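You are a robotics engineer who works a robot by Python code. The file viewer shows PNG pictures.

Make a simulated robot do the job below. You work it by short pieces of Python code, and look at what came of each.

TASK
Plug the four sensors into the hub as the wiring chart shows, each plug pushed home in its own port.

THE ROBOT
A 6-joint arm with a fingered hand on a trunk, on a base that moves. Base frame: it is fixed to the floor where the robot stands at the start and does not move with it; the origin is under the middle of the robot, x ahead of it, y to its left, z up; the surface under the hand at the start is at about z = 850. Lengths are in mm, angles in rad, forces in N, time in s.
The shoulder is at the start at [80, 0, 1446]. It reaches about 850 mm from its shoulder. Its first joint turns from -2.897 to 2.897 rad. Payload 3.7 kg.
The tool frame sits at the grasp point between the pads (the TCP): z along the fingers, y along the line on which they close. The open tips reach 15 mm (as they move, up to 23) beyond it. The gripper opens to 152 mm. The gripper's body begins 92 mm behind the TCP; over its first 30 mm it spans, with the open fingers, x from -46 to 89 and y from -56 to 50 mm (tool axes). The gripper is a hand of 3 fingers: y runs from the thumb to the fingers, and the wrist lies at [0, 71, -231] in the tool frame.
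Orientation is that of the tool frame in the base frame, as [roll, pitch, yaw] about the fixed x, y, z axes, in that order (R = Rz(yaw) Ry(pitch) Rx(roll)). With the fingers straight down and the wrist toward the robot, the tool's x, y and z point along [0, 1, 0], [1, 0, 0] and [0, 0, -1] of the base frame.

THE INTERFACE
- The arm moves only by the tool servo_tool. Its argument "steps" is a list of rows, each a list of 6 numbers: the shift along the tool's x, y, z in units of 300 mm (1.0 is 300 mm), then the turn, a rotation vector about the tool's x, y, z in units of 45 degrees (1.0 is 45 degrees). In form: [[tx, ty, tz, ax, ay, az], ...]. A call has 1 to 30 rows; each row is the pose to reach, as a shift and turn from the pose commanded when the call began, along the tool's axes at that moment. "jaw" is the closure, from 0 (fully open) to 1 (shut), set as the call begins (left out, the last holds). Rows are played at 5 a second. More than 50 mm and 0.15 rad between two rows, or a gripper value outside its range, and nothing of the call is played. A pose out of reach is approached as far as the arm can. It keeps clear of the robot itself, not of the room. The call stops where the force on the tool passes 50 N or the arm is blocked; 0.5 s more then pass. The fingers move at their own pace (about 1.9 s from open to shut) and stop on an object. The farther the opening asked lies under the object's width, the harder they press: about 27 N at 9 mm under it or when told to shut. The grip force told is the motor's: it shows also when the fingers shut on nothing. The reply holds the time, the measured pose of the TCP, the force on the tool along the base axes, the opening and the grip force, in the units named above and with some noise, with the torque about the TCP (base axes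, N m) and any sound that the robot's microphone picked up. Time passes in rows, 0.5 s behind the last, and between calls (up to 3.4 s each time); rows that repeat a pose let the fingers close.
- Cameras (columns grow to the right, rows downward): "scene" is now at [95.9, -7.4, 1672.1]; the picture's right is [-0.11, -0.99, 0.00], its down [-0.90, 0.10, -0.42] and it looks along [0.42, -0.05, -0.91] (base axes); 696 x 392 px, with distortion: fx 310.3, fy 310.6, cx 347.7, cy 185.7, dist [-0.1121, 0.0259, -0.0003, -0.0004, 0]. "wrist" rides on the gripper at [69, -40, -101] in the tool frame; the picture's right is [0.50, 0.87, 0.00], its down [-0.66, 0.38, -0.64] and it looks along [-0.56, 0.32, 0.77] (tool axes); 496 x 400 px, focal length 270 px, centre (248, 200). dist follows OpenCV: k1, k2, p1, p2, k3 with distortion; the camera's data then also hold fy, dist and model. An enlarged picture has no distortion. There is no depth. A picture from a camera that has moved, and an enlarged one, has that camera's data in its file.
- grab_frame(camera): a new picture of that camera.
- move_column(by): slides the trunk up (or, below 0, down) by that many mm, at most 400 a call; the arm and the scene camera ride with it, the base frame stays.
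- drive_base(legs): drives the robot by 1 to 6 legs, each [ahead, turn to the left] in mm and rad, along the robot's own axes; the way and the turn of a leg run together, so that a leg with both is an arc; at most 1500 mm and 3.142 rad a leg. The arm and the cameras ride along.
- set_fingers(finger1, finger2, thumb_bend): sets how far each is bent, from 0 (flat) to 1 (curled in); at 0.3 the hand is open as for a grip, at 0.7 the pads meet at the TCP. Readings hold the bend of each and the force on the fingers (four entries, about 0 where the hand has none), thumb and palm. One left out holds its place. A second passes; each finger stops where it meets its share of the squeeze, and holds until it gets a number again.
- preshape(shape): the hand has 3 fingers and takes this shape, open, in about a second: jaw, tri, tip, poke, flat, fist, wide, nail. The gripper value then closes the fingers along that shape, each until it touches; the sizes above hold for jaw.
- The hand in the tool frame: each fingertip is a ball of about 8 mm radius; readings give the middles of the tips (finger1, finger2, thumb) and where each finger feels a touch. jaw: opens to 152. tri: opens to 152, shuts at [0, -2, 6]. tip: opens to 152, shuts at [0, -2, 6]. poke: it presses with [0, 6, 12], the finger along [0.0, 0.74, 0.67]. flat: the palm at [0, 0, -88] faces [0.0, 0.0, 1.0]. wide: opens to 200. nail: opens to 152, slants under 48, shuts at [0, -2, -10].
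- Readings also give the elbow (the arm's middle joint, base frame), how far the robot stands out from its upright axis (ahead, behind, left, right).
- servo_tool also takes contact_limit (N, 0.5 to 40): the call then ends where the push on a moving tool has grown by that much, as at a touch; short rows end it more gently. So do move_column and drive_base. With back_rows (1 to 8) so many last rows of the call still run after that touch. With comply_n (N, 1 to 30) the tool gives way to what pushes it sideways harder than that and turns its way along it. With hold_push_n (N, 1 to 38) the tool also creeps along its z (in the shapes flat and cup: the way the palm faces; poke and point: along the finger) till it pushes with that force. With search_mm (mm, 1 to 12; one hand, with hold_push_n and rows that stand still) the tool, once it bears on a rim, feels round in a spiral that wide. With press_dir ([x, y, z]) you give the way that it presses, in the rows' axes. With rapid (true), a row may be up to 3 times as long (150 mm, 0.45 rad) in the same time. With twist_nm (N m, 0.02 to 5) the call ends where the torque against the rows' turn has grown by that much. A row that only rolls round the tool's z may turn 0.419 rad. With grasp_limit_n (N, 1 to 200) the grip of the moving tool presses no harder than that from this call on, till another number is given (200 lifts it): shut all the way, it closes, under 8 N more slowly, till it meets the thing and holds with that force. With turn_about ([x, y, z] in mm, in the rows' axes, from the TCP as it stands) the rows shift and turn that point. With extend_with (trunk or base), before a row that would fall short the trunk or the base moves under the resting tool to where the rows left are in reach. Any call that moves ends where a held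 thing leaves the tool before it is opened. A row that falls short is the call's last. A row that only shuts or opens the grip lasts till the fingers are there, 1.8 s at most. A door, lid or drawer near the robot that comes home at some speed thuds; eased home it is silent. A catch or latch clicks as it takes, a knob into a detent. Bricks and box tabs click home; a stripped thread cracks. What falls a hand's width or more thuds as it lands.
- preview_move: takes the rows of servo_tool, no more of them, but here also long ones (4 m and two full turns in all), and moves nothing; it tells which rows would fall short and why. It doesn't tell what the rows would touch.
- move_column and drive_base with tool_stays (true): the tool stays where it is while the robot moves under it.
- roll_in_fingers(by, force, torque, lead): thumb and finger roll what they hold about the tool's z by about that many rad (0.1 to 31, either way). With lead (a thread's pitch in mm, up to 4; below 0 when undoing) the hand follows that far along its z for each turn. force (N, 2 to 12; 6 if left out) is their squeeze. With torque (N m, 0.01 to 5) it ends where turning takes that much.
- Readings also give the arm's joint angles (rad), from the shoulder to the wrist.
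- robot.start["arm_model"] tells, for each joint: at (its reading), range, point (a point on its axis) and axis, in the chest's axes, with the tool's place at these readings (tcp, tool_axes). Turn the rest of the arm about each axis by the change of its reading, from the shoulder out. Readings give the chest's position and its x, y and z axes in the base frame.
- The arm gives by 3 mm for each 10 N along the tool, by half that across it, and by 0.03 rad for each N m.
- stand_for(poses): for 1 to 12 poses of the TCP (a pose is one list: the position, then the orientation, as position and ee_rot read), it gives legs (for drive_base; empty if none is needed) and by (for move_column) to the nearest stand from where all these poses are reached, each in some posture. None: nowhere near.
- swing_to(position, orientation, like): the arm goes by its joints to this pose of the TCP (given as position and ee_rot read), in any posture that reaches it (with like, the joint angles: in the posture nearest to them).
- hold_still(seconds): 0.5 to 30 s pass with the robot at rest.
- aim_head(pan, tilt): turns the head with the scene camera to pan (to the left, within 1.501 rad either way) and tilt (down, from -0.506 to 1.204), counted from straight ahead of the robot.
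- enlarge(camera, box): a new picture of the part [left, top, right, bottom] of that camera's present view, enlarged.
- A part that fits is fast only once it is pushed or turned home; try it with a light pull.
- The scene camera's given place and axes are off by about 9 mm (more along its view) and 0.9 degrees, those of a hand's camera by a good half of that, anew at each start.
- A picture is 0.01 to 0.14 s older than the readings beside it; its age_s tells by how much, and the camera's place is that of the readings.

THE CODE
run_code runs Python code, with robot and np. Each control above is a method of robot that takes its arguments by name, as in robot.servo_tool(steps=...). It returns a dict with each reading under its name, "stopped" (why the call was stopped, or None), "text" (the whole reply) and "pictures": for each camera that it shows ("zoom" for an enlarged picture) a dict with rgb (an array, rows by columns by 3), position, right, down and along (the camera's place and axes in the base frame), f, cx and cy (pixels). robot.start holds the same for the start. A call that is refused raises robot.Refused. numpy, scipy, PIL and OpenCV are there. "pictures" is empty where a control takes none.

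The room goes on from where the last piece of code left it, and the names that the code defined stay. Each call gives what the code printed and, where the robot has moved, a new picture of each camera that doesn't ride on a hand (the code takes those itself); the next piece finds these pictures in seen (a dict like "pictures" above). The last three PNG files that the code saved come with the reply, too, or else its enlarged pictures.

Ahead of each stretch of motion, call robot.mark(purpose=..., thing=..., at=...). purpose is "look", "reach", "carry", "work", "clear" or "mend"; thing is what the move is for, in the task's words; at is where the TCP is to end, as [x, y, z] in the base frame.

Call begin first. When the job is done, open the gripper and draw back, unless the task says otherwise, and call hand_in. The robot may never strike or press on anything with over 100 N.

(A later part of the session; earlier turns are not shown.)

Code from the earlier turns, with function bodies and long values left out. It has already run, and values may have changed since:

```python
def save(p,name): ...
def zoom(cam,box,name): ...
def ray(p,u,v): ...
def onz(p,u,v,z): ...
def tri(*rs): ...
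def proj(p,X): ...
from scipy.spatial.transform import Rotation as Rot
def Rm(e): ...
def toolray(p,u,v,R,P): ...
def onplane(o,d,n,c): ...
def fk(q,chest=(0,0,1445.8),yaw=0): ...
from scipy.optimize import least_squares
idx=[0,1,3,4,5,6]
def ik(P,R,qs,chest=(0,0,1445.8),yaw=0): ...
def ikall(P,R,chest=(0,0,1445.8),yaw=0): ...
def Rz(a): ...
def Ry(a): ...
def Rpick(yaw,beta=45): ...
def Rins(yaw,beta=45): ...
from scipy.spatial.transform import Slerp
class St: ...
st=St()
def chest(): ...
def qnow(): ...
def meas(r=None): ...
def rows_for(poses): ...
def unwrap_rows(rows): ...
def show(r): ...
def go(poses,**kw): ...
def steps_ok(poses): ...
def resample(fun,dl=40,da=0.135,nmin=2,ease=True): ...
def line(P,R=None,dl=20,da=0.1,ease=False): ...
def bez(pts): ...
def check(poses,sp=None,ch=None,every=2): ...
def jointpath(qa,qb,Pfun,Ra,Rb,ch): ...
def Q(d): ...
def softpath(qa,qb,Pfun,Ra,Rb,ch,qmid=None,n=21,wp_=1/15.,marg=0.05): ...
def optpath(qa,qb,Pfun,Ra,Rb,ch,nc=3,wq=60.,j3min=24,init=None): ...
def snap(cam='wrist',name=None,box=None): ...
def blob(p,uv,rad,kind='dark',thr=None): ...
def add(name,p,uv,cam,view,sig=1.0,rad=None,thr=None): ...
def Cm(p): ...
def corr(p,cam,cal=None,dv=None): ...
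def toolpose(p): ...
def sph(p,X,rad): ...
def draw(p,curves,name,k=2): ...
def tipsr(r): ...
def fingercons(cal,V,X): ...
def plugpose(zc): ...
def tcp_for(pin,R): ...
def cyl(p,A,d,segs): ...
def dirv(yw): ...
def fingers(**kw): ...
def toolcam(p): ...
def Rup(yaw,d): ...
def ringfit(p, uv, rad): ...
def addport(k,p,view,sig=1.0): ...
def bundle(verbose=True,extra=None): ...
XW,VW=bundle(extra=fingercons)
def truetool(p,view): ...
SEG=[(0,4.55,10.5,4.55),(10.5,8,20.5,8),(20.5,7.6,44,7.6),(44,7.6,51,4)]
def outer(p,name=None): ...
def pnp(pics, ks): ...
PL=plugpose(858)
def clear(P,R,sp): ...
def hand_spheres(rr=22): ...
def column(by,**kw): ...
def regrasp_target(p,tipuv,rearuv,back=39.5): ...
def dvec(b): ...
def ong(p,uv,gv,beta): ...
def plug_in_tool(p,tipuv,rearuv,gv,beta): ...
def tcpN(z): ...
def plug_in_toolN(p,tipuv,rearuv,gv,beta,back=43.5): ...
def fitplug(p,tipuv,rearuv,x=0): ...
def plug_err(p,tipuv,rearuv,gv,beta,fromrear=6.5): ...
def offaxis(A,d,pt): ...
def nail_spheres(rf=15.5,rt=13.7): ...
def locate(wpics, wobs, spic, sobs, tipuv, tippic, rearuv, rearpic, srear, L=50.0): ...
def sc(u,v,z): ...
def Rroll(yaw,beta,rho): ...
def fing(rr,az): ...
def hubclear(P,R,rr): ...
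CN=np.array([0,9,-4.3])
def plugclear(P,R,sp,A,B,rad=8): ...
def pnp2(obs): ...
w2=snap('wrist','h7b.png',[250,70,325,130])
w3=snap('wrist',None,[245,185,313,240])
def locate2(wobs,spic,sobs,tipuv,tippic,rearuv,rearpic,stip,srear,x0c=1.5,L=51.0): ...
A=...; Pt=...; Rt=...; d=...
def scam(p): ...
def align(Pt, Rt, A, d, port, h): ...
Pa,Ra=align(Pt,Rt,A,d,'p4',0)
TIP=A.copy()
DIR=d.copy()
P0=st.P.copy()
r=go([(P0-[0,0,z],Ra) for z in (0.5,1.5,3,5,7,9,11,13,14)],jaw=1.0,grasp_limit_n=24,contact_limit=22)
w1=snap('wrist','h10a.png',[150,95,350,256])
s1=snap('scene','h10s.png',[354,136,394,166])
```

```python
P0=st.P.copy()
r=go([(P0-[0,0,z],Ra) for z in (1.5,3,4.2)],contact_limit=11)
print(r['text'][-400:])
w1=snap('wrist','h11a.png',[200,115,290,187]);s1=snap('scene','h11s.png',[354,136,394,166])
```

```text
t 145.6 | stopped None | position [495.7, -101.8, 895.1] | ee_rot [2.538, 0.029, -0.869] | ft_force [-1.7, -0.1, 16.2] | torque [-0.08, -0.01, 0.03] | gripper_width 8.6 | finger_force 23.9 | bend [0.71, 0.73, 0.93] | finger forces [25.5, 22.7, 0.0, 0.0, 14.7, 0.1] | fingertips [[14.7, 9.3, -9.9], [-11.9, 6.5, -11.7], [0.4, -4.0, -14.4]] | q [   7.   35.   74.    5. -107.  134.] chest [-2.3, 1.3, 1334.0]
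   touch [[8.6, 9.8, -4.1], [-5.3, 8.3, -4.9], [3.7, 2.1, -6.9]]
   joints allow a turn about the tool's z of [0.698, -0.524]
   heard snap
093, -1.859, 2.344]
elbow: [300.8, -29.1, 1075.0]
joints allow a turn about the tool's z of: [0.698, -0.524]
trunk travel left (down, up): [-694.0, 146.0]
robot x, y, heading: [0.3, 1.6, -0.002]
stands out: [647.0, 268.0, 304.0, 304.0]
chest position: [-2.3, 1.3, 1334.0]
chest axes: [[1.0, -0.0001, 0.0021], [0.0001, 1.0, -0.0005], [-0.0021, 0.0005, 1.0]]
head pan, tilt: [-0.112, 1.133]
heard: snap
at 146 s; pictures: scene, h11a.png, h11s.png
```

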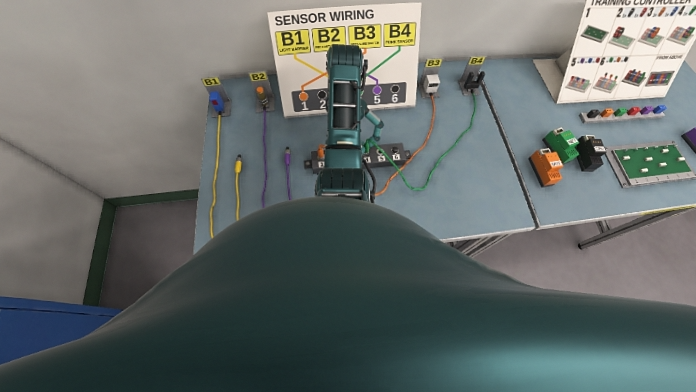

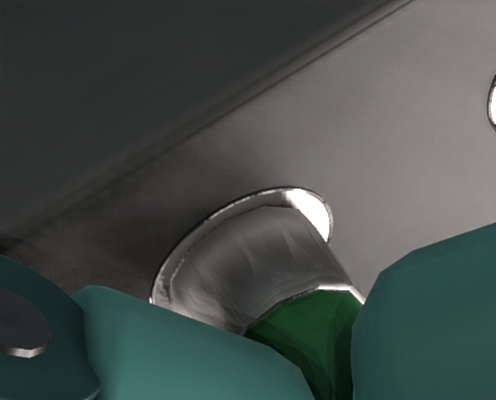

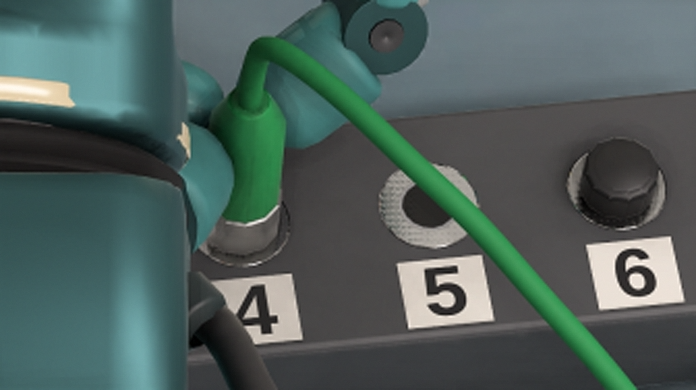

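```python
P0=st.P.copy()
robot.mark(purpose='work',thing='green plug (B4): light pull to check it holds',at=(P0+[0,0,8.3]).round(1).tolist())
r=go([(P0+[0,0,z],Ra) for z in (3,6,8.3)])
s2=snap('scene','h12s.png',[354,136,394,166]);w2=snap('wrist','h12a.png',[200,115,290,187])
```

```text
t 146.7 | stopped None | position [495.5, -101.8, 895.4] | ee_rot [2.541, 0.035, -0.867] | ft_force [1.0, 2.2, -2.8] | torque [0.06, -0.07, -0.02] | gripper_width 7.8 | finger_force 23.2 | bend [0.71, 0.73, 0.91] | finger forces [27.3, 24.1, 0.0, 0.1, 11.8, 0.0] | fingertips [[14.7, 9.3, -9.9], [-11.9, 6.5, -11.7], [-0.3, -4.8, -13.1]] | q [   7.   34.   75.    6. -107.  134.] chest [1.1, 0.9, 1333.9]
   touch [[8.4, 9.6, -3.7], [-5.4, 7.9, -4.7], [3.6, 1.1, -4.9]]
   joints allow a turn about the tool's z of [0.698, -0.349]
at 147 s; pictures: scene, h12s.png, h12a.png
```

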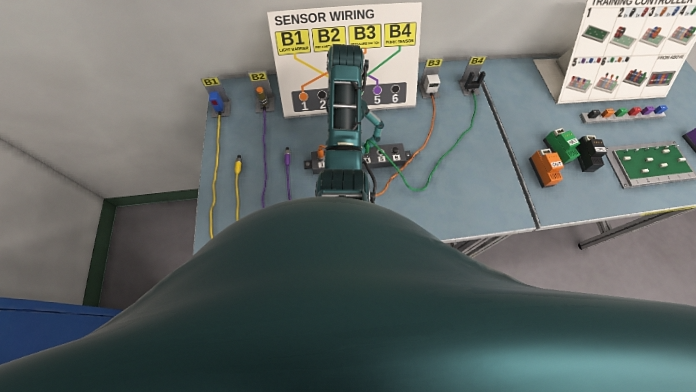

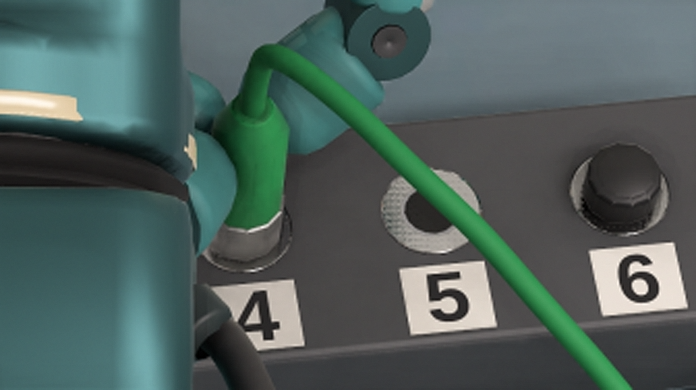

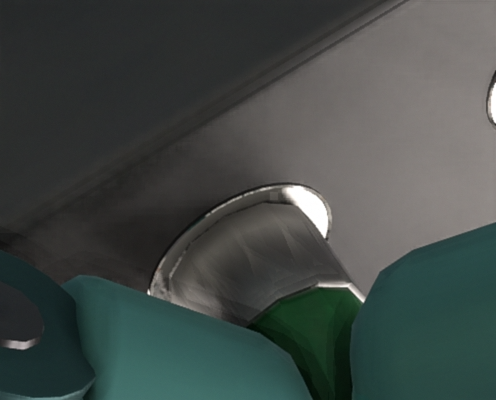

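```python
s3=snap('scene','h13s.png',[270,135,340,175])
s4=snap('scene','h13t.png',[200,80,480,240])
print(s3['rgb'].shape)
print(PL)
DONE=[4.6,-107.8]
for ch in (1333,1360,1388):
  for be,ro in ((26,7),(40,0)):
    R=Rroll(-4,be,ro);P=np.array([507,92.6,857.6])-R@CN
    for seed in ([-27,-3,0,71,-116,-33,-57],[-27,-3,0,71,64,33,123]):
        q,e=ik(P,R,np.radians(seed),(0,0,ch));print(ch,be,np.degrees(q[idx]).round(),round(e,1),'elbow',fk(q,(0,0,ch))[2][3].round())
  for yw in (-45,):
    for port in ('p5','p3'):
      R=Rup(yw,DIR)
      for h in (10,-10.5):
        P=XW[port]+[0,0,h]-R@TIP;q,e=ik(P,R,np.radians([-10,35,0,79,-30,-105,-150]),(0,0,ch));print('   ',ch,port,h,np.degrees(q[idx]).round(),round(e,1))
```

```text
(390, 696, 3)
{'y': (array([536.394, 218.106, 858.   ]), np.float64(-4.289231035513284)), 'o': (array([ 514.363, -306.113,  858.   ]), np.float64(-3.049805575013972)), 'g': (array([ 545.47 , -424.738,  858.   ]), np.float64(6.793623802293299)), 'p': (array([544.315,  91.167, 858.   ]), np.float64(-2.319263063302241))}
1333 26 [ -24.    1.  105.  -38.  -51. -147.] 0.0 elbow [117.  17. 992.]
1333 26 [-24.   1. 105. 142.  51.  33.] 0.0 elbow [117.  17. 992.]
1333 40 [ -24.   -7.  105.  -58.  -33. -121.] 0.0 elbow [ 74.  -3. 990.]
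1333 40 [-24.  -7. 105. 122.  33.  59.] 0.0 elbow [ 74.  -3. 990.]
    1333 p5 10 [  24.   41.   68.    0. -103. -159.] 0.0
    1333 p5 -10.5 [  24.   40.   65.    0.  -99. -159.] 0.0
    1333 p3 10 [  16.   36.   77.   -1. -108. -151.] 0.0
    1333 p3 -10.5 [  16.   35.   75.   -1. -104. -151.] 0.0
1360 26 [ -24.    0.  100.  -42.  -46. -142.] 0.0 elbow [ 114.   16. 1019.]
1360 26 [-24.   0. 100. 138.  46.  38.] 0.0 elbow [ 114.   16. 1019.]
1360 40 [ -24.   -7.   99.  -66.  -31. -112.] 0.0 elbow [  75.   -2. 1017.]
1360 40 [-24.  -7.  99. 114.  31.  68.] 0.0 elbow [  75.   -2. 1017.]
    1360 p5 10 [  24.   40.   64.    0.  -98. -159.] 0.0
    1360 p5 -10.5 [  24.   40.   60.    0.  -94. -159.] 0.0
    1360 p3 10 [  16.   35.   74.   -1. -103. -151.] 0.0
    1360 p3 -10.5 [  16.   34.   70.   -1.  -99. -151.] 0.0
1388 26 [ -24.    0.   94.  -46.  -42. -136.] 0.0 elbow [ 114.   16. 1047.]
1388 26 [-24.   0.  94. 134.  42.  44.] 0.0 elbow [ 114.   16. 1047.]
1388 40 [ -24.   -6.   92.  -77.  -29. -100.] 0.0 elbow [  79.   -0. 1045.]
1388 40 [-24.  -6.  92. 103.  29.  80.] 0.0 elbow [  79.   -0. 1045.]
    1388 p5 10 [  24.   40.   58.    0.  -92. -159.] 0.0
    1388 p5 -10.5 [  24.   40.   54.    0.  -88. -159.] 0.0
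    1388 p3 10 [  16.   34.   69.   -1.  -97. -151.] 0.0
    1388 p3 -10.5 [  16.   34.   65.   -1.  -93. -151.] 0.0
at 147 s; pictures: h13s.png, h13t.png
```

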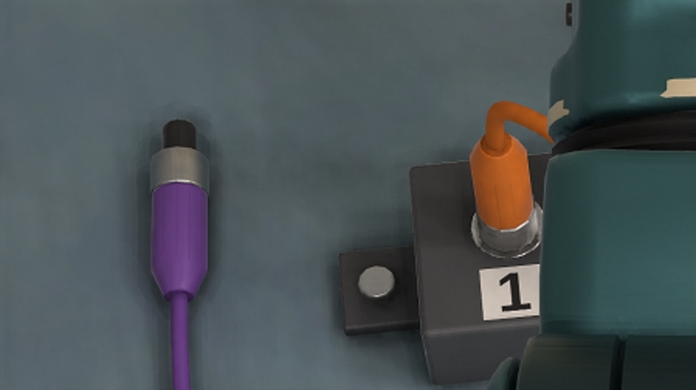

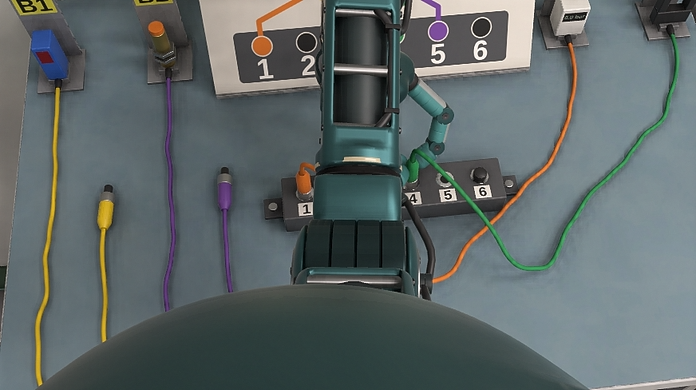

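```python
q_=corr(s3,'s');off=np.array([507.5,229])-proj(q_,XW['p1']);print(off);q_['cx']+=off[0];q_['cy']+=off[1]
Tp=onz(q_,180,126,857.8);Bp=onz(q_,179,295,857.8);print(Tp,Bp,np.linalg.norm(Tp-Bp),np.degrees(np.arctan2(*(Tp-Bp)[[1,0]])))
print('hub',onz(q_,410,167,877.3),onz(q_,427,352,877.3),'flange',onz(q_,338,253,854),onz(q_,345,330,854),onz(q_,376,281,858))
R=Rroll(-5,26,7);P=np.array([507,92.6,857.6])-R@CN
pv=robot.preview_move(steps=unwrap_rows(rows_for([(st.P+[0,0,120],st.R),(P+[0,0,100],R),(P,R)])));print(pv['text'])
print(robot.stand_for(poses=[list(P)+list(Rot.from_matrix(R).as_euler('xyz'))])['text'])
```

```text
[-2.792  5.662]
[546.831  90.673 857.8  ] [494.564  92.623 857.8  ] 52.30400423477176 -2.136919661549156
hub [515.215  28.559 877.3  ] [460.128  27.803 877.3  ] flange [504.981  50.657 854.   ] [481.489  50.095 854.   ] [493.085  40.811 858.   ]
would fall short: row 1, 2, 3 (row 1: joint 5 at its end (1 is at the shoulder); short by 77.0 mm and 0.0 rad; another posture of the arm reaches the last pose; with extend_with the robot looks for a place from which the rows are in reach)
fingertips at the last pose, as now bent (base frame): [[502.0, 79.0, 862.0], [506.0, 106.0, 861.0], [515.0, 94.0, 869.0]]
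legs: []
by: 0.0
at 147 s; pictures: scene
```

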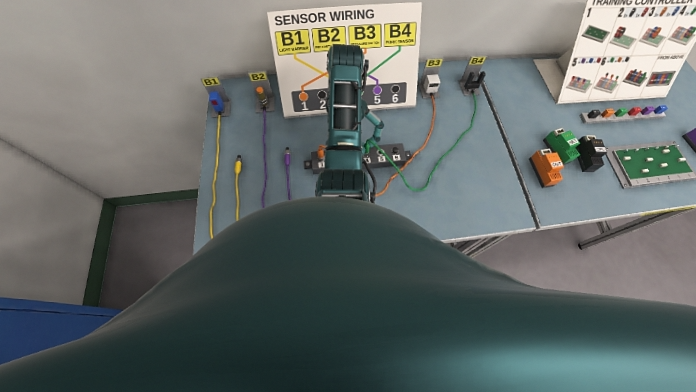

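```python
robot.mark(purpose='clear',thing='green plug (B4): let go',at=(st.P+[0,0,54]).round(1).tolist())
r=go([(st.P-[0,0,1.0],Ra)],jaw=0.80)
print(r['fingertips'],r['finger forces'])
if max(r['finger forces'])<1.0:
    r=column(55,contact_limit=None) if False else column(55)
s2=snap('scene','h14s.png',[340,115,410,165]);w2=snap('wrist','h14w.png')
```

```text
t 147.4 | stopped None | position [495.8, -103.8, 896.7] | ee_rot [2.535, 0.034, -0.869] | ft_force [0.0, 0.1, -1.0] | torque [0.0, 0.0, -0.02] | gripper_width 11.6 | finger_force 0.1 | bend [0.7, 0.72, 0.92] | finger forces [0.1, 0.2, 0.0, 0.0, 0.0, 0.0] | fingertips [[16.4, 9.2, -10.1], [-13.1, 7.7, -12.1], [-0.2, -7.2, -11.9]] | q [   7.   34.   75.    6. -107.  134.] chest [-0.0, -0.1, 1333.2]
   touch [None, [-5.8, 10.9, -9.9], None]
   joints allow a turn about the tool's z of [0.698, -0.349]
[[16.4, 9.2, -10.1], [-13.1, 7.7, -12.1], [-0.2, -7.2, -11.9]] [0.1, 0.2, 0.0, 0.0, 0.0, 0.0]
t 148.8 | stopped None | position [495.0, -104.3, 951.5] | ee_rot [2.535, 0.034, -0.869] | ft_force [-0.9, -0.1, 0.6] | torque [-0.03, -0.03, 0.02] | gripper_width 31.2 | finger_force 0.0 | bend [0.67, 0.67, 0.54] | finger forces [0.1, 0.1, 0.0, 0.0, 0.0, 0.1] | fingertips [[22.3, 12.4, -10.2], [-20.6, 12.2, -10.1], [0.4, -22.9, -10.0]] | q [   7.   34.   75.    6. -108.  134.] chest [-0.7, -0.1, 1387.0]
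at 149 s; pictures: scene, h14s.png, h14w.png
```

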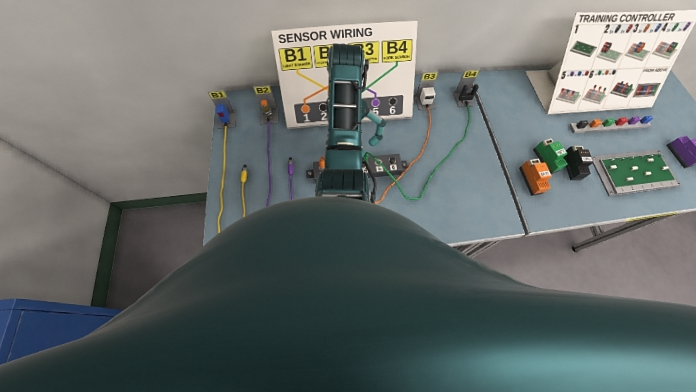

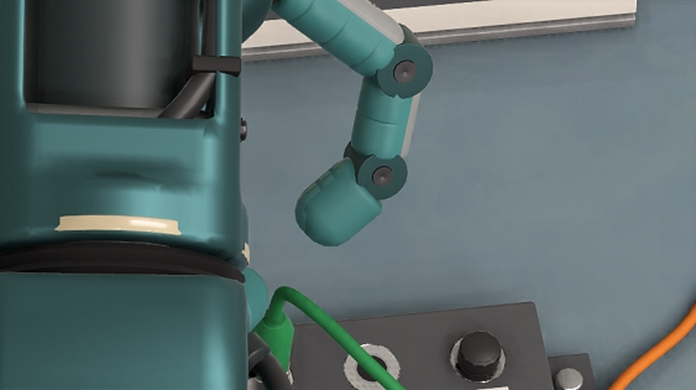

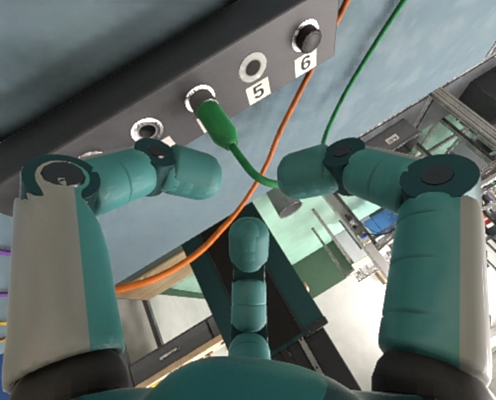

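```python
BP=26;YP=-5;RO=7
Rg=Rroll(YP,BP,RO);pin=np.array([507.2,92.2,857.6]);Pg=pin-Rg@CN;upv=Rg@np.array([0,-np.sin(np.radians(BP)),-np.cos(np.radians(BP))])
Ppre=Pg+[0,0,22]
qa,e=ik(st.P,st.R,qnow(),chest());qb,e=ik(Ppre,Rg,np.radians([-24,0,0,94,-46,-42,-136]),chest());print(np.degrees(qa[idx]).round(),np.degrees(qb[idx]).round())
Pmid=Ppre+[0,0,70]
qm,e=ik(Pmid,Rg,qb,chest())
Pf=bez([st.P,st.P+[0,25,60],Pmid+[0,-10,65],Pmid])
f1=optpath(qa,qm,Pf,st.R,Rg,chest())
def f(s):
    if s<=0.85: return f1(s/0.85)
    return Pmid+(Ppre-Pmid)*(s-0.85)/0.15,Rg
path=resample(f,32,0.26)
sp=nail_spheres(24,23)
check(path,sp,every=1)
pv=robot.preview_move(steps=unwrap_rows(rows_for(path)));print(pv['text'])
def fcl(P,R,rr):
    out=[]
    for az in (30,150,270):
        X=P+np.array(fing(rr,az))@R.T;rad=np.r_[np.linspace(8,10,6),np.linspace(10.5,13,5)]
        bx=lambda lo,hi:(np.linalg.norm(np.maximum(0,np.maximum(np.array(lo)-X,X-np.array(hi))),axis=1)-rad).min()
        out.append([bx((461,-205,850),(516,29,877.3)),bx((481,29,850),(505,51,854.5)),(X[:,2]-rad).min()-850])
    return np.round(out,1)
print(fcl(Pg,Rg,24),fcl(Pg,Rg,16))
```

```text
[   8.   35.   75.    6. -108.  134.] [ -25.    1.   99.  -43.  -46. -140.]
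26 rows [np.float64(30.795665092386116), 0.25021582283180516]
0 [ 498. -100.  953.] [   6.   32.   80.    4. -108.  129.] 0.0 [81. 45. 95. 67. 11.]
1 [502. -94. 956.] [   2.   28.   88.    0. -108.  118.] 0.0 [ 82.  46. 105.  76.  16.]
2 [504. -88. 961.] [  -2.   23.   95.   -3. -109.  107.] 0.0 [ 84.  47. 121.  87.  14.]
3 [504. -83. 967.] [  -5.   19.  101.   -7. -109.   95.] 0.0 [ 87.  50. 140. 101.  -2.]
4 [505. -77. 973.] [  -7.   14.  107.  -10. -108.   82.] 0.0 [ 88.  51. 160. 119.  -7.]
5 [505. -69. 980.] [  -9.   10.  112.  -13. -108.   68.] 0.0 [ 88.  51. 176. 134.  -5.]
6 [506. -60. 986.] [ -10.    7.  115.  -16. -107.   55.] 0.0 [ 88.  51. 180. 138.   7.]
7 [508. -48. 990.] [ -11.    4.  118.  -18. -106.   41.] 0.0 [ 89.  53. 184. 142.  17.]
8 [509. -35. 994.] [ -12.    1.  121.  -21. -104.   27.] 0.0 [ 91.  56. 188. 147.  16.]
9 [511. -20. 996.] [ -12.   -1.  122.  -23. -102.   12.] 0.0 [ 94.  60. 191. 151.  16.]
10 [513.  -4. 997.] [ -12.   -2.  123.  -25. -100.   -2.] 0.0 [ 98.  63. 193. 153.  15.]
11 [514.  12. 997.] [-13.  -3. 124. -27. -97. -16.] 0.0 [102.  68. 194. 156.  16.]
12 [514.  28. 996.] [-13.  -3. 124. -29. -94. -30.] 0.0 [101.  73. 192. 154.  19.]
13 [514.  41. 993.] [-13.  -3. 124. -30. -90. -43.] 0.0 [103.  80. 190. 151.  22.]
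14 [514.  52. 990.] [-13.  -3. 124. -32. -86. -57.] 0.0 [109.  84. 187. 149.  26.]
15 [513.  61. 986.] [-14.  -2. 123. -33. -82. -70.] 0.0 [113.  88. 184. 146.  31.]
16 [513.  67. 981.] [-14.  -1. 122. -34. -79. -83.] 0.0 [107.  82. 178. 140.  38.]
17 [514.  72. 976.] [-15.  -0. 121. -35. -75. -96.] 0.0 [102.  75. 173. 133.  45.]
18 [515.  75. 971.] [ -17.    1.  119.  -35.  -71. -109.] 0.0 [ 99.  70. 167. 126.  45.]
19 [516.  78. 966.] [ -19.    2.  118.  -36.  -67. -121.] 0.0 [ 98.  66. 161. 120.  38.]
20 [517.  82. 960.] [ -21.    2.  116.  -36.  -63. -133.] 0.0 [ 98.  65. 156. 115.  33.]
21 [517.  87. 954.] [ -23.    3.  113.  -36.  -60. -145.] 0.0 [ 97.  65. 151. 110.  32.]
22 [517.  91. 938.] [ -25.    2.  110.  -37.  -56. -150.] 0.0 [ 77.  55. 142. 104.  29.]
23 [517.  91. 907.] [ -25.    1.  104.  -40.  -51. -145.] 0.0 [ 47.  29. 126.  95.  21.]
24 [517.  91. 889.] [ -25.    1.  101.  -42.  -48. -142.] 0.0 [ 28.  17. 117.  91.  21.]
25 [517.  91. 880.] [ -25.    1.   99.  -43.  -46. -140.] 0.0 [ 19.  13. 112.  91.  21.]
every row is in reach
fingertips at the last pose, as now bent (base frame): [[499.0, 73.0, 884.0], [503.0, 114.0, 879.0], [533.0, 93.0, 897.0]]
[[ 5.6  2.7  5. ]
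 [76.5 54.6 -3.1]
 [57.8 47.2 18.2]] [[ 9.   6.9  5.9]
 [69.6 47.9 -0.6]
 [56.3 42.5 14.7]]
at 149 s; pictures: scene
```

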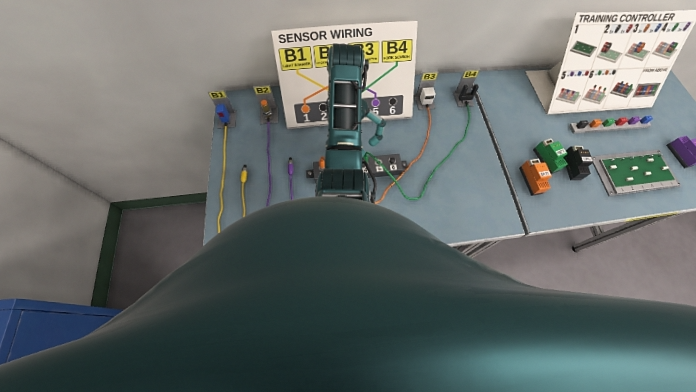

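```python
BP=25;YP=-5;RO=5.5
Rg=Rroll(YP,BP,RO);Pg=pin-Rg@CN;upv=Rg@np.array([0,-np.sin(np.radians(BP)),-np.cos(np.radians(BP))])
Ppre=Pg+[0,0,20];Pmid=Ppre+[0,0,70]
qm,e=ik(Pmid,Rg,qb,chest())
Pf=bez([st.P,st.P+[-10,10,110],Pmid+[0,-10,55],Pmid])
f1=optpath(qa,qm,Pf,st.R,Rg,chest(),wq=35)
path=resample(f,32,0.26)
check(path,sp,every=1)
pv=robot.preview_move(steps=unwrap_rows(rows_for(path)));print(pv['text'])
print(fcl(Pg,Rg,22),fcl(Pg,Rg,16))
```

```text
26 rows [np.float64(30.75551562195642), 0.24989055252758308]
0 [ 499. -101.  955.] [   5.   32.   80.    3. -108.  130.] 0.0 [83. 46. 97. 69. 11.]
1 [502. -97. 963.] [   1.   27.   89.   -2. -108.  119.] 0.0 [ 89.  52. 110.  83.  18.]
2 [502. -92. 973.] [  -3.   22.   98.   -6. -109.  108.] 0.0 [ 95.  58. 129.  99.  21.]
3 [501. -87. 984.] [  -6.   18.  105.  -10. -109.   96.] 0.0 [102.  65. 151. 115.  11.]
4 [499. -81. 994.] [  -8.   13.  111.  -14. -108.   83.] 0.0 [105.  68. 173. 134.  11.]
5 [ 497.  -74. 1003.] [ -11.    9.  116.  -17. -108.   69.] 0.0 [107.  70. 196. 154.  14.]
6 [ 497.  -65. 1010.] [ -12.    5.  120.  -20. -107.   56.] 0.0 [108.  71. 202. 161.  23.]
7 [ 498.  -53. 1014.] [ -13.    2.  123.  -22. -106.   42.] 0.0 [108.  73. 205. 164.  31.]
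8 [ 500.  -40. 1015.] [ -13.   -1.  125.  -24. -104.   28.] 0.0 [109.  75. 207. 166.  35.]
9 [ 502.  -24. 1014.] [ -14.   -2.  126.  -26. -102.   14.] 0.0 [109.  76. 208. 167.  33.]
10 [ 505.   -8. 1012.] [ -13.   -4.  127.  -27. -100.   -0.] 0.0 [111.  77. 207. 166.  30.]
11 [ 507.    9. 1008.] [-13.  -4. 127. -28. -97. -15.] 0.0 [108.  78. 205. 166.  27.]
12 [ 509.   24. 1004.] [-13.  -4. 126. -30. -93. -29.] 0.0 [105.  80. 201. 163.  26.]
13 [510.  38. 999.] [-13.  -4. 126. -31. -90. -43.] 0.0 [106.  85. 196. 158.  27.]
14 [511.  50. 993.] [-13.  -3. 125. -31. -86. -56.] 0.0 [110.  87. 191. 153.  29.]
15 [512.  59. 988.] [-13.  -2. 124. -32. -82. -70.] 0.0 [114.  89. 185. 148.  32.]
16 [513.  66. 982.] [-14.  -1. 122. -33. -78. -83.] 0.0 [107.  82. 179. 140.  37.]
17 [514.  71. 976.] [-15.  -0. 121. -33. -74. -96.] 0.0 [101.  75. 172. 132.  43.]
18 [515.  75. 969.] [ -16.    1.  119.  -34.  -70. -108.] 0.0 [ 97.  68. 165. 125.  44.]
19 [516.  79. 963.] [ -18.    2.  118.  -34.  -67. -121.] 0.0 [ 95.  64. 159. 119.  37.]
20 [517.  82. 957.] [ -20.    2.  116.  -34.  -63. -133.] 0.0 [ 94.  62. 154. 113.  33.]
21 [517.  87. 951.] [ -22.    3.  113.  -34.  -60. -145.] 0.0 [ 94.  62. 149. 108.  31.]
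22 [517.  91. 936.] [ -24.    2.  110.  -35.  -56. -151.] 0.0 [ 77.  52. 140. 103.  26.]
23 [517.  91. 905.] [ -24.    1.  104.  -38.  -51. -146.] 0.0 [ 46.  26. 124.  94.  21.]
24 [517.  91. 887.] [ -24.    1.  101.  -40.  -48. -143.] 0.0 [ 27.  16. 115.  90.  21.]
25 [517.  91. 878.] [ -24.    1.   99.  -41.  -46. -141.] 0.0 [ 18.  10. 110.  89.  21.]
every row is in reach
fingertips at the last pose, as now bent (base frame): [[500.0, 73.0, 882.0], [503.0, 114.0, 877.0], [533.0, 92.0, 894.0]]
[[ 5.4  2.8  4.8]
 [74.7 52.9 -1.2]
 [56.9 45.5 16.9]] [[ 8.   6.3  5.6]
 [69.5 47.9  0.6]
 [55.9 42.1 14.4]]
at 149 s; pictures: scene
```

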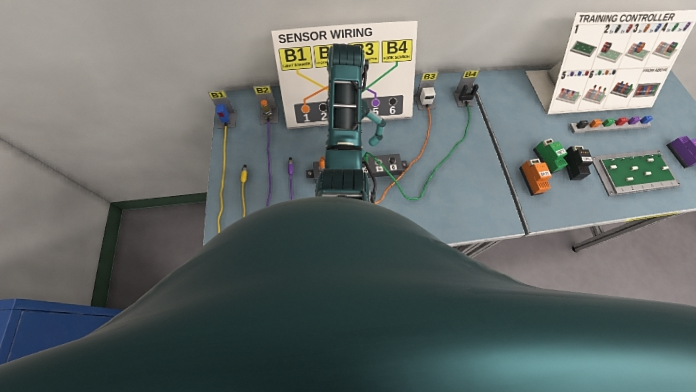

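```python
robot.mark(purpose='reach',thing='purple plug (B2)',at=Pg.round(1).tolist())
r=go(path,rapid=True,jaw=0.815)
pz=snap('wrist','p1z.png',[150,95,350,256]);pw=snap('wrist','p1w.png');s2=snap('scene','p1s.png',[255,140,345,195])
```

```text
t 154.4 | stopped None | position [516.7, 92.3, 874.7] | ee_rot [-2.71, -0.1, -1.653] | ft_force [-0.4, -0.5, 0.7] | torque [0.02, 0.01, -0.01] | gripper_width 28.9 | finger_force 0.0 | bend [0.69, 0.69, 0.55] | finger forces [0.2, 0.0, 0.0, 0.0, 0.0, 0.1] | fingertips [[19.3, 10.7, -10.0], [-19.1, 11.6, -10.5], [-0.8, -21.7, -10.5]] | q [ -24.    1.   99.  -41.  -46. -140.] chest [-0.9, 0.1, 1387.0]
   joints allow a turn about the tool's z of [2.094, -0.175]
at 154 s; pictures: scene, p1z.png, p1w.png, p1s.png
```

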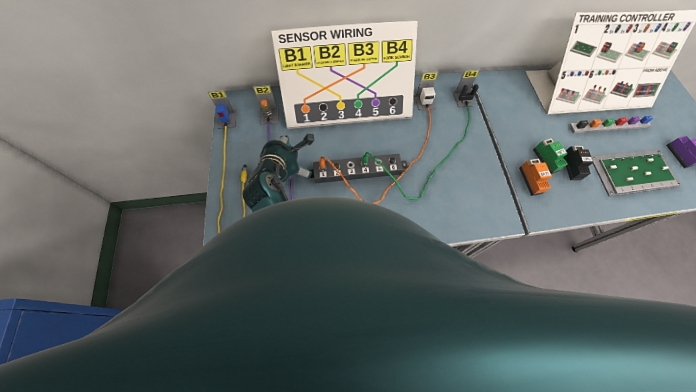

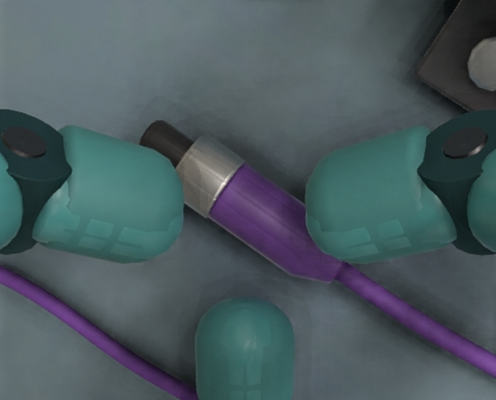

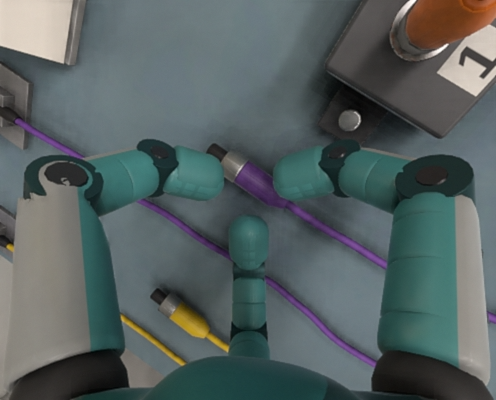

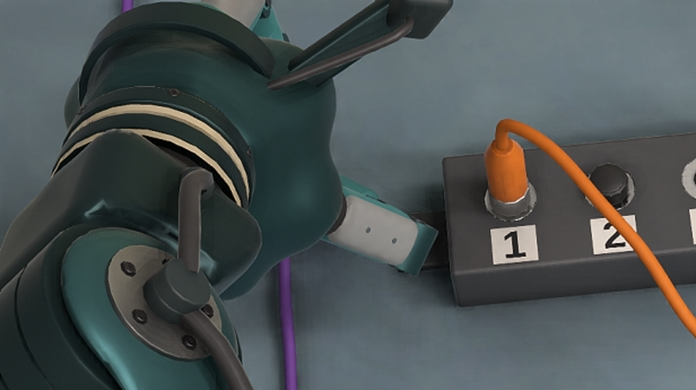

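```python
pa=snap('wrist','p2a.png',[195,135,275,199]);pb=snap('wrist',None,[240,165,320,229])
Pt,Rt=toolpose(pz);print(Pt,st.P,np.degrees(Rot.from_matrix(st.R.T@Rt).as_rotvec()))
def plug_world(p,tipuv,rearuv,z=857.7):
    tc=toolcam(p);Pt,Rt=toolpose(p);out=[]
    for uv in (tipuv,rearuv):
        o,d=ray(tc,*uv);o=Pt+Rt@o;d=Rt@d;out.append(o+d*(z-o[2])/d[2])
    T,B=out;print('tip',T,'rear',B,'len',np.linalg.norm(T-B).round(1),'yaw',np.degrees(np.arctan2(*(T-B)[[1,0]])).round(1));return T,B
for z in (855,857.7,860): plug_world(pz,(154,134),(337,273),z)
T,B=plug_world(pz,(154,134),(337,273))
dd=(T-B)/np.linalg.norm(T-B)
draw(pa,cyl(toolcam(pa),Rt.T@(T-Pt),Rt.T@dd,SEG),'p2a.png');draw(pb,cyl(toolcam(pb),Rt.T@(T-Pt),Rt.T@dd,SEG),'p2b.png')
```

```text
[515.814  93.324 874.115] [517.135  91.322 877.507] [-0.301  0.028 -0.305]
tip [547.128  93.677 855.   ] rear [496.546  97.144 855.   ] len 50.7 yaw -3.9
tip [546.295  92.512 857.7  ] rear [496.727  95.909 857.7  ] len 49.7 yaw -3.9
tip [545.585  91.519 860.   ] rear [496.882  94.857 860.   ] len 48.8 yaw -3.9
tip [546.295  92.512 857.7  ] rear [496.727  95.909 857.7  ] len 49.7 yaw -3.9
at 154 s; pictures: p2a.png, p2b.png
```

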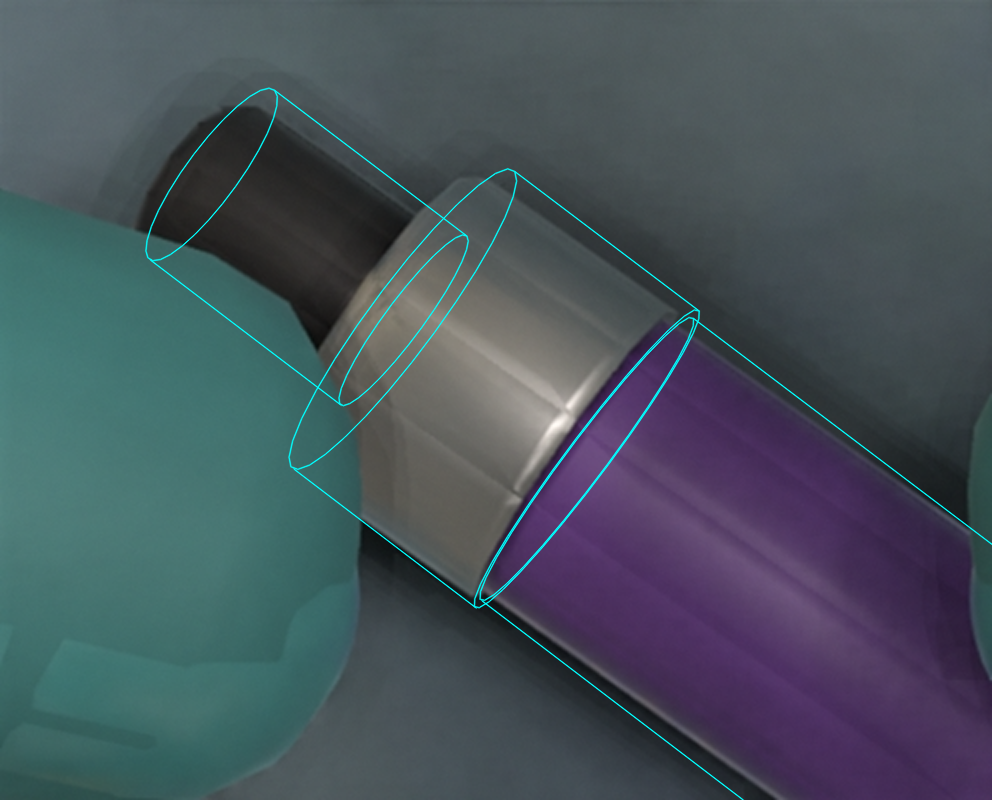

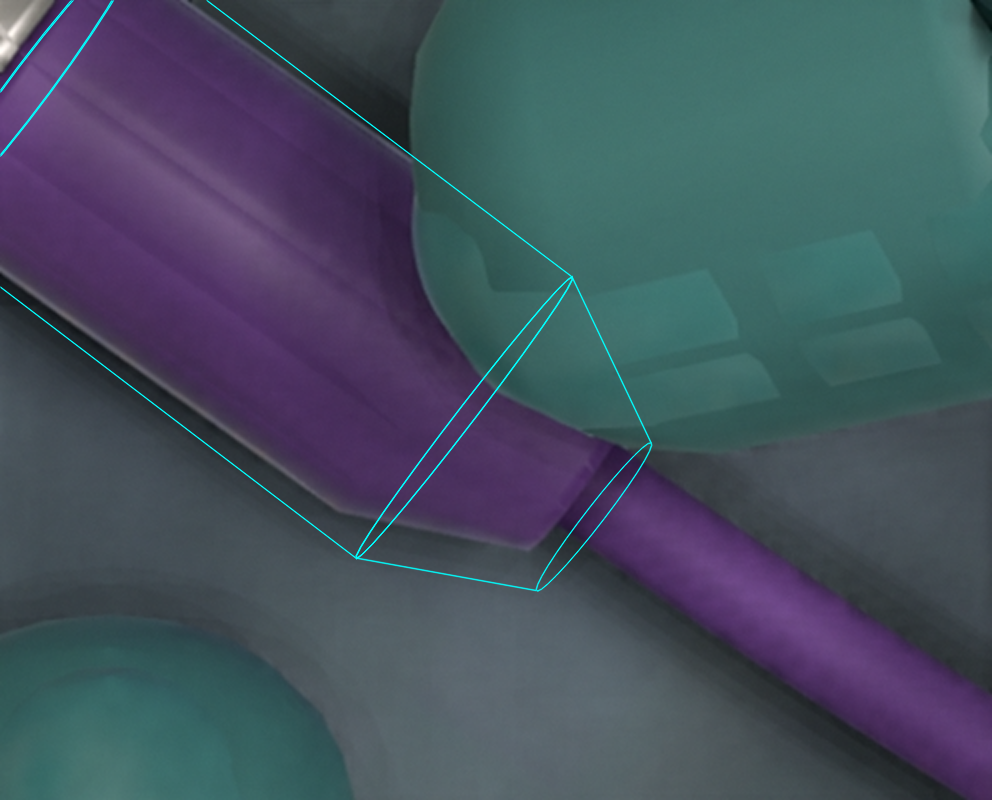

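```python
pc=snap('wrist','p3c.png',[310,0,496,150])
q_=corr(pc,'w')
th=np.linspace(0,2*np.pi,40)
ring=[XW['p1']+10*np.array([np.cos(t),np.sin(t),0]) for t in th]
hubtop=[(515.2,-60,877.3),(515.2,28.6,877.3),(463,28.3,877.3)]
fl=[(505,29,854),(505,50.7,854),(481.5,50.1,854),(481.5,29,854)]
draw(pc,[([proj(q_,X) for X in ring],(0,255,255)),([proj(q_,X) for X in hubtop],(255,255,0)),([proj(q_,X) for X in fl],(255,0,255))],'p3c.png')
print(q_['position'])
```

```text
[505.576  35.567 989.659]
at 154 s; pictures: p3c.png
```

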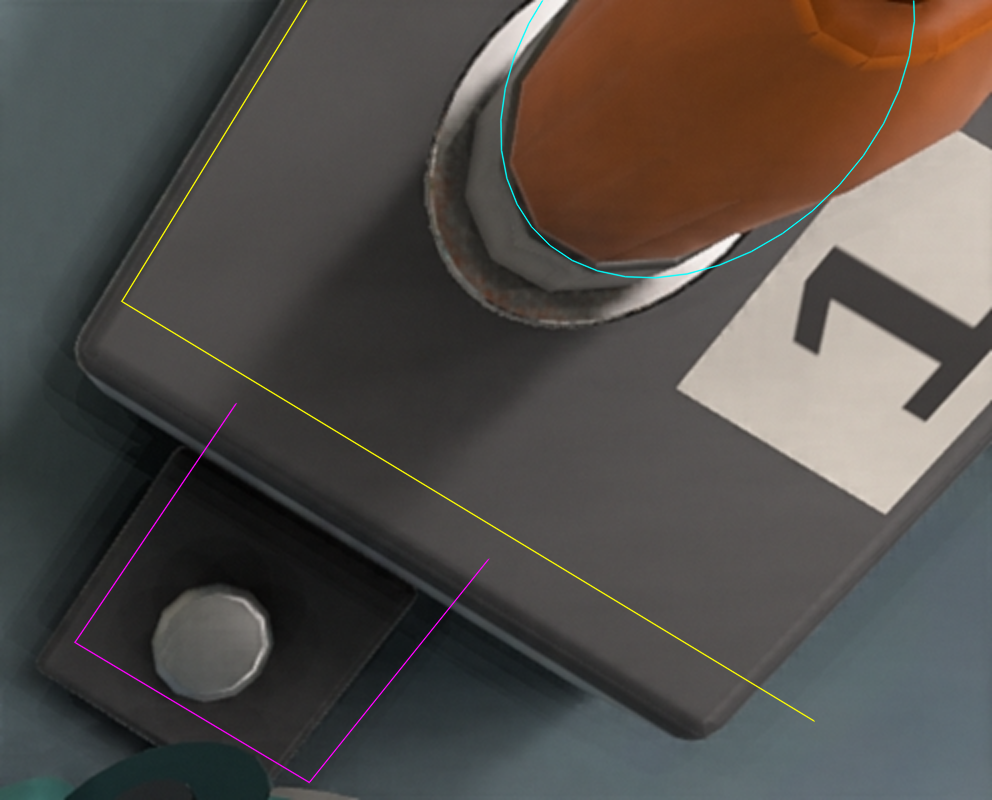

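```python
rp=np.array([(540,0),(470,65),(435,130),(425,190),(440,255),(490,305),(560,327),(640,312),(700,278),(745,235)])/2+0.25
Pt,Rt=toolpose(pz)
def wray(p,uv,dP):
    o,d=ray(toolcam(p),*uv);return Pt+dP+Rt@o,Rt@d
def hit(p,uv,dP,z):
    o,d=wray(p,uv,dP);return o+d*(z-o[2])/d[2]
def g(x):
    dP=x[:3];res=[(np.linalg.norm(hit(pc,uv,dP,878)[:2]-XW['p1'][:2])-x[3])/0.15 for uv in rp]+[(x[3]-9.8)/0.15]
    T=hit(pz,(153,134.5),dP,857.7);B=hit(pz,(337,273),dP,857.7)
    res+=list((T[:2]-[546.4,90.7])/1.0)+list((B[:2]-[495,92.6])/1.0)+[(np.linalg.norm(T-B)-51)/0.5]
    res+=list((hit(pc,(106,321.5),dP,858)[:2]-[493.1,40.8])/1.0)+list(dP/4)
    return np.array(res)
s=least_squares(g,[0,0,0,9.8]);print(s.x,2*s.cost,g(s.x).round(1))
dP=s.x[:3];T=hit(pz,(153,134.5),dP,857.7);B=hit(pz,(337,273),dP,857.7);print(T,B,np.linalg.norm(T-B),'true tool',Pt+dP,'cmd',st.P)
print('hub corners',hit(pc,(38,180),dP,877),hit(pc,(345,372),dP,877),'flange',hit(pc,(18,332),dP,854))
```

```text
[-1.594 -3.966  3.303  9.701] 9.516186093099815 [-1.4 -0.   0.9  0.8  0.2 -1.3 -0.4 -0.1  0.2  0.5 -0.7 -0.5 -0.5 -0.1  0.9  0.1  0.7  0.1 -0.4 -1.   0.8]
[545.877  90.205 857.7  ] [494.912  93.453 857.7  ] 51.0679188414304 true tool [514.22   89.358 877.418] cmd [517.135  91.322 877.507]
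hub corners [514.506  28.839 877.   ] [464.981  29.012 877.   ] flange [505.229  50.427 854.   ]
at 154 s; pictures: none, as the robot has not moved
```

```python
offp=st.P-(Pt+dP);dd=(T-B)/np.linalg.norm(T-B);pin=B+dd*12;pin[2]=857.6
Pg=pin-Rg@CN+offp;print(Pg)
robot.mark(purpose='reach',thing='purple plug (B2)',at=Pg.round(1).tolist())
P0=st.P.copy()
rows=[(np.r_[P0[:2]+(Pg-P0)[:2]*0.7,Pg[2]+15],Rg),(Pg+[0,0,10],Rg),(Pg+[0,0,6],Rg),(Pg+[0,0,3],Rg),(Pg+[0,0,1.2],Rg),(Pg+[0,0,0],Rg)]
r=go(rows,contact_limit=3.5)
pz=snap('wrist','p4z.png',[150,95,350,256]);s2=snap('scene','p4s.png',[285,150,335,185])
```

```text
[519.738  93.776 857.596]
t 155.9 | stopped None | position [518.5, 94.4, 857.3] | ee_rot [-2.709, -0.096, -1.654] | ft_force [-0.1, 0.3, 2.4] | torque [0.12, 0.02, 0.0] | gripper_width 28.9 | finger_force 0.1 | bend [0.69, 0.69, 0.55] | finger forces [0.0, 1.9, 0.1, 0.0, 0.5, 0.0] | fingertips [[19.3, 10.7, -10.0], [-19.1, 11.6, -10.5], [-0.8, -21.7, -10.5]] | q [ -24.    1.   94.  -44.  -43. -137.] chest [0.1, -0.5, 1387.1]
   touch [None, [-39.3, 26.3, -7.4], [0.3, -17.7, -2.3]]
   joints allow a turn about the tool's z of [2.269, -0.349]
at 156 s; pictures: scene, p4z.png, p4s.png
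```

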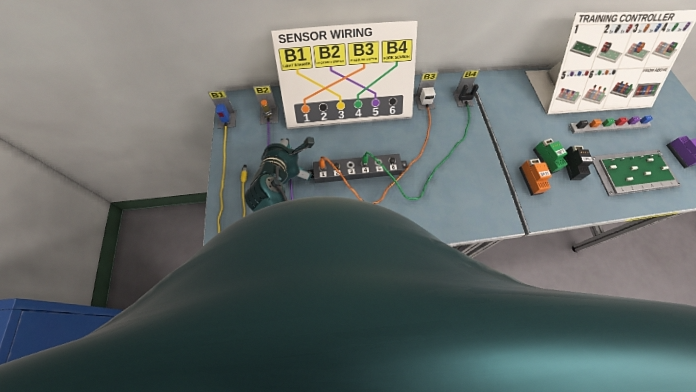

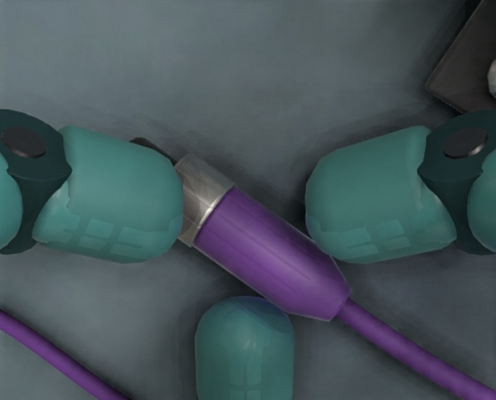

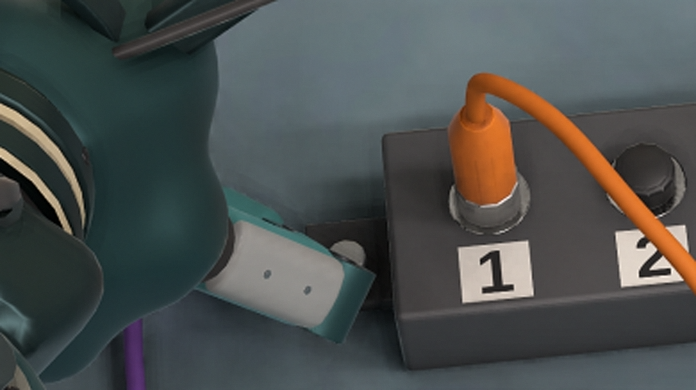

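```python
gv0=CN@np.array([0,np.sin(np.radians(BP)),np.cos(np.radians(BP))])
for gv in (gv0-1.5,gv0,gv0+1.5):
    Bq=ong(pz,(341,308),gv,BP);Nq=ong(pz,(212,216),gv,BP);dq=(Nq-Bq)/np.linalg.norm(Nq-Bq);t=(CN-Bq)@dq
    print(round(gv,1),'rear',Bq,'junction',Nq,'len(30.5)',np.linalg.norm(Nq-Bq).round(1),'pinch from rear',t.round(1),'x there',(Bq+dq*t)[0].round(1))
```

```text
-1.6 rear [  2.266  19.448 -10.827] junction [ 0.592 -7.713  1.839] len(30.5) 30.0 pinch from rear 12.3 x there 1.6
-0.1 rear [ 1.328 20.285 -9.562] junction [-0.369 -7.254  3.279] len(30.5) 30.4 pinch from rear 12.5 x there 0.6
1.4 rear [ 0.391 21.123 -8.298] junction [-1.33  -6.795  4.72 ] len(30.5) 30.9 pinch from rear 12.7 x there -0.3
at 156 s; pictures: none, as the robot has not moved
```

```python
robot.mark(purpose='reach',thing='purple plug (B2): grip',at=Pg.round(1).tolist())
Pc=Pg+[0,0,-0.3]
r=go([(Pc,Rg)]*3,jaw=1.0,grasp_limit_n=15)
pz=snap('wrist','p5z.png',[150,95,350,256])
```

```text
t 157.7 | stopped None | position [519.5, 94.7, 861.8] | ee_rot [-2.701, -0.096, -1.653] | ft_force [2.5, 0.5, 8.3] | torque [0.04, -0.05, -0.01] | gripper_width 10.9 | finger_force 0.1 | bend [0.71, 0.71, 0.89] | finger forces [0.3, 0.2, 0.1, 0.1, 8.5, 0.0] | fingertips [[14.0, 7.7, -10.5], [-14.6, 9.2, -10.3], [-0.1, -9.6, -10.2]] | q [ -24.    1.   94.  -44.  -43. -137.] chest [-0.2, -0.6, 1387.1]
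   mean force [1.66, 0.4, 7.2]
   touch [None, None, [-1.6, -2.9, -2.5]]
   joints allow a turn about the tool's z of [2.269, -0.349]
at 158 s; pictures: scene, p5z.png
```

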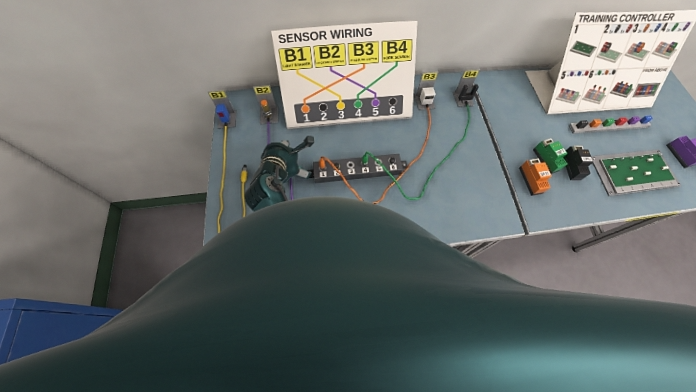

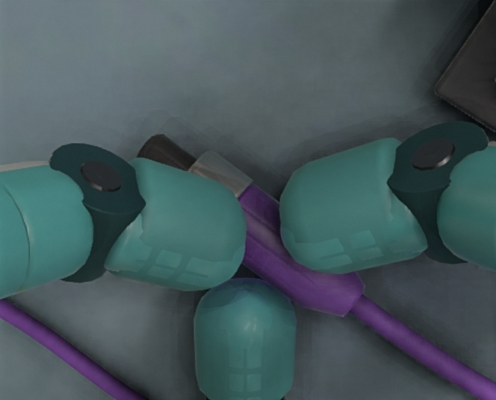

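```python
pz=snap('wrist','p6z.png',[150,95,350,256])
r=robot.grab_frame(camera='wrist');print({k:v for k,v in r.items() if k not in('pictures',)})
print(toolpose(pz)[0])
for be in (35,38,40,43):
    R=Rroll(YP,be,3);print(be,fcl(pin-R@CN,R,16).tolist(),fcl(pin-R@CN,R,20).tolist())
    R=Rroll(YP-4,be,3);print(be,'yaw-4',fcl(pin-R@CN,R,16).tolist())
```

```text
{'stopped': None, 'text': 'taken', 'taken': ''}
[520.119  94.062 861.332]
35 [[4.5, 3.5, 2.9], [69.9, 48.3, -0.5], [55.7, 42.3, 17.8]] [[2.6, 0.5, 2.0], [73.4, 51.6, -1.8], [56.1, 44.5, 20.1]]
35 yaw-4 [[7.6, 4.5, 2.9], [69.9, 48.3, -0.5], [54.3, 41.2, 17.8]]
38 [[4.3, 2.7, 2.2], [69.9, 48.3, -1.2], [55.7, 42.4, 18.7]] [[2.5, -0.1, 1.1], [73.4, 51.6, -2.6], [56.0, 44.6, 21.1]]
38 yaw-4 [[7.5, 3.7, 2.2], [69.9, 48.3, -1.2], [54.3, 41.4, 18.7]]
40 [[4.3, 2.1, 1.7], [69.9, 48.3, -1.8], [55.7, 42.5, 19.2]] [[2.5, -0.5, 0.6], [73.4, 51.6, -3.2], [56.0, 44.7, 21.8]]
40 yaw-4 [[7.6, 3.2, 1.7], [69.9, 48.3, -1.8], [54.4, 41.6, 19.2]]
43 [[4.3, 1.3, 0.9], [69.9, 48.3, -2.5], [55.7, 42.6, 20.1]] [[2.4, -1.4, -0.3], [73.4, 51.6, -4.1], [56.1, 44.9, 22.8]]
43 yaw-4 [[7.6, 2.4, 0.9], [70.0, 48.4, -2.5], [54.6, 41.7, 20.1]]
at 158 s; pictures: p6z.png
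```

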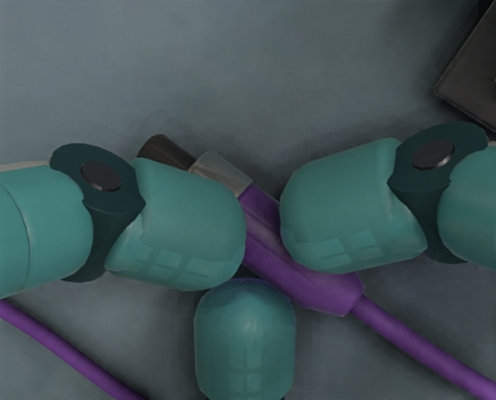

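```python
BP=37;YP=-8;RO=2
Rg=Rroll(YP,BP,RO);Pg=pin-Rg@CN+offp
print(fcl(Pg-offp,Rg,20).tolist(),fcl(Pg-offp,Rg,16).tolist())
sl=Slerp([0,1],Rot.from_matrix([st.R,Rg]));pc_=pin+offp
rows=[(pc_+[0,0,h]-sl(s).as_matrix()@CN,sl(s).as_matrix()) for s,h in ((0.1,1.5),(0.4,2),(0.75,2),(1,1.6),(1,0.8))]
robot.mark(purpose='mend',thing='purple plug (B2): lean the hand back so that the nails grip before the thumb',at=Pg.round(1).tolist())
r=go(rows,jaw=0.825)
pz=snap('wrist','p7z.png',[150,95,350,256])
```

```text
[[4.6, 0.5, 0.8], [73.4, 51.7, -1.7], [54.6, 43.5, 20.8]] [[6.3, 3.1, 1.9], [69.8, 48.3, -0.4], [54.3, 41.3, 18.4]]
t 159.0 | stopped None | position [517.1, 93.6, 859.4] | ee_rot [-2.498, -0.037, -1.707] | ft_force [-0.9, -0.6, 3.7] | torque [0.02, 0.13, 0.06] | gripper_width 27.5 | finger_force 0.1 | bend [0.69, 0.7, 0.55] | finger forces [1.3, 2.5, 0.0, 0.0, 0.0, 0.0] | fingertips [[17.6, 11.3, -9.9], [-17.5, 10.0, -11.3], [0.2, -22.0, -10.4]] | q [ -27.   -3.   92.  -70.  -37. -107.] chest [-0.3, -0.6, 1387.1]
   touch [[43.1, 25.2, -10.1], [-38.1, 26.4, -9.0], None]
   joints allow a turn about the tool's z of [5.411, -0.349]
at 159 s; pictures: scene, p7z.png
```

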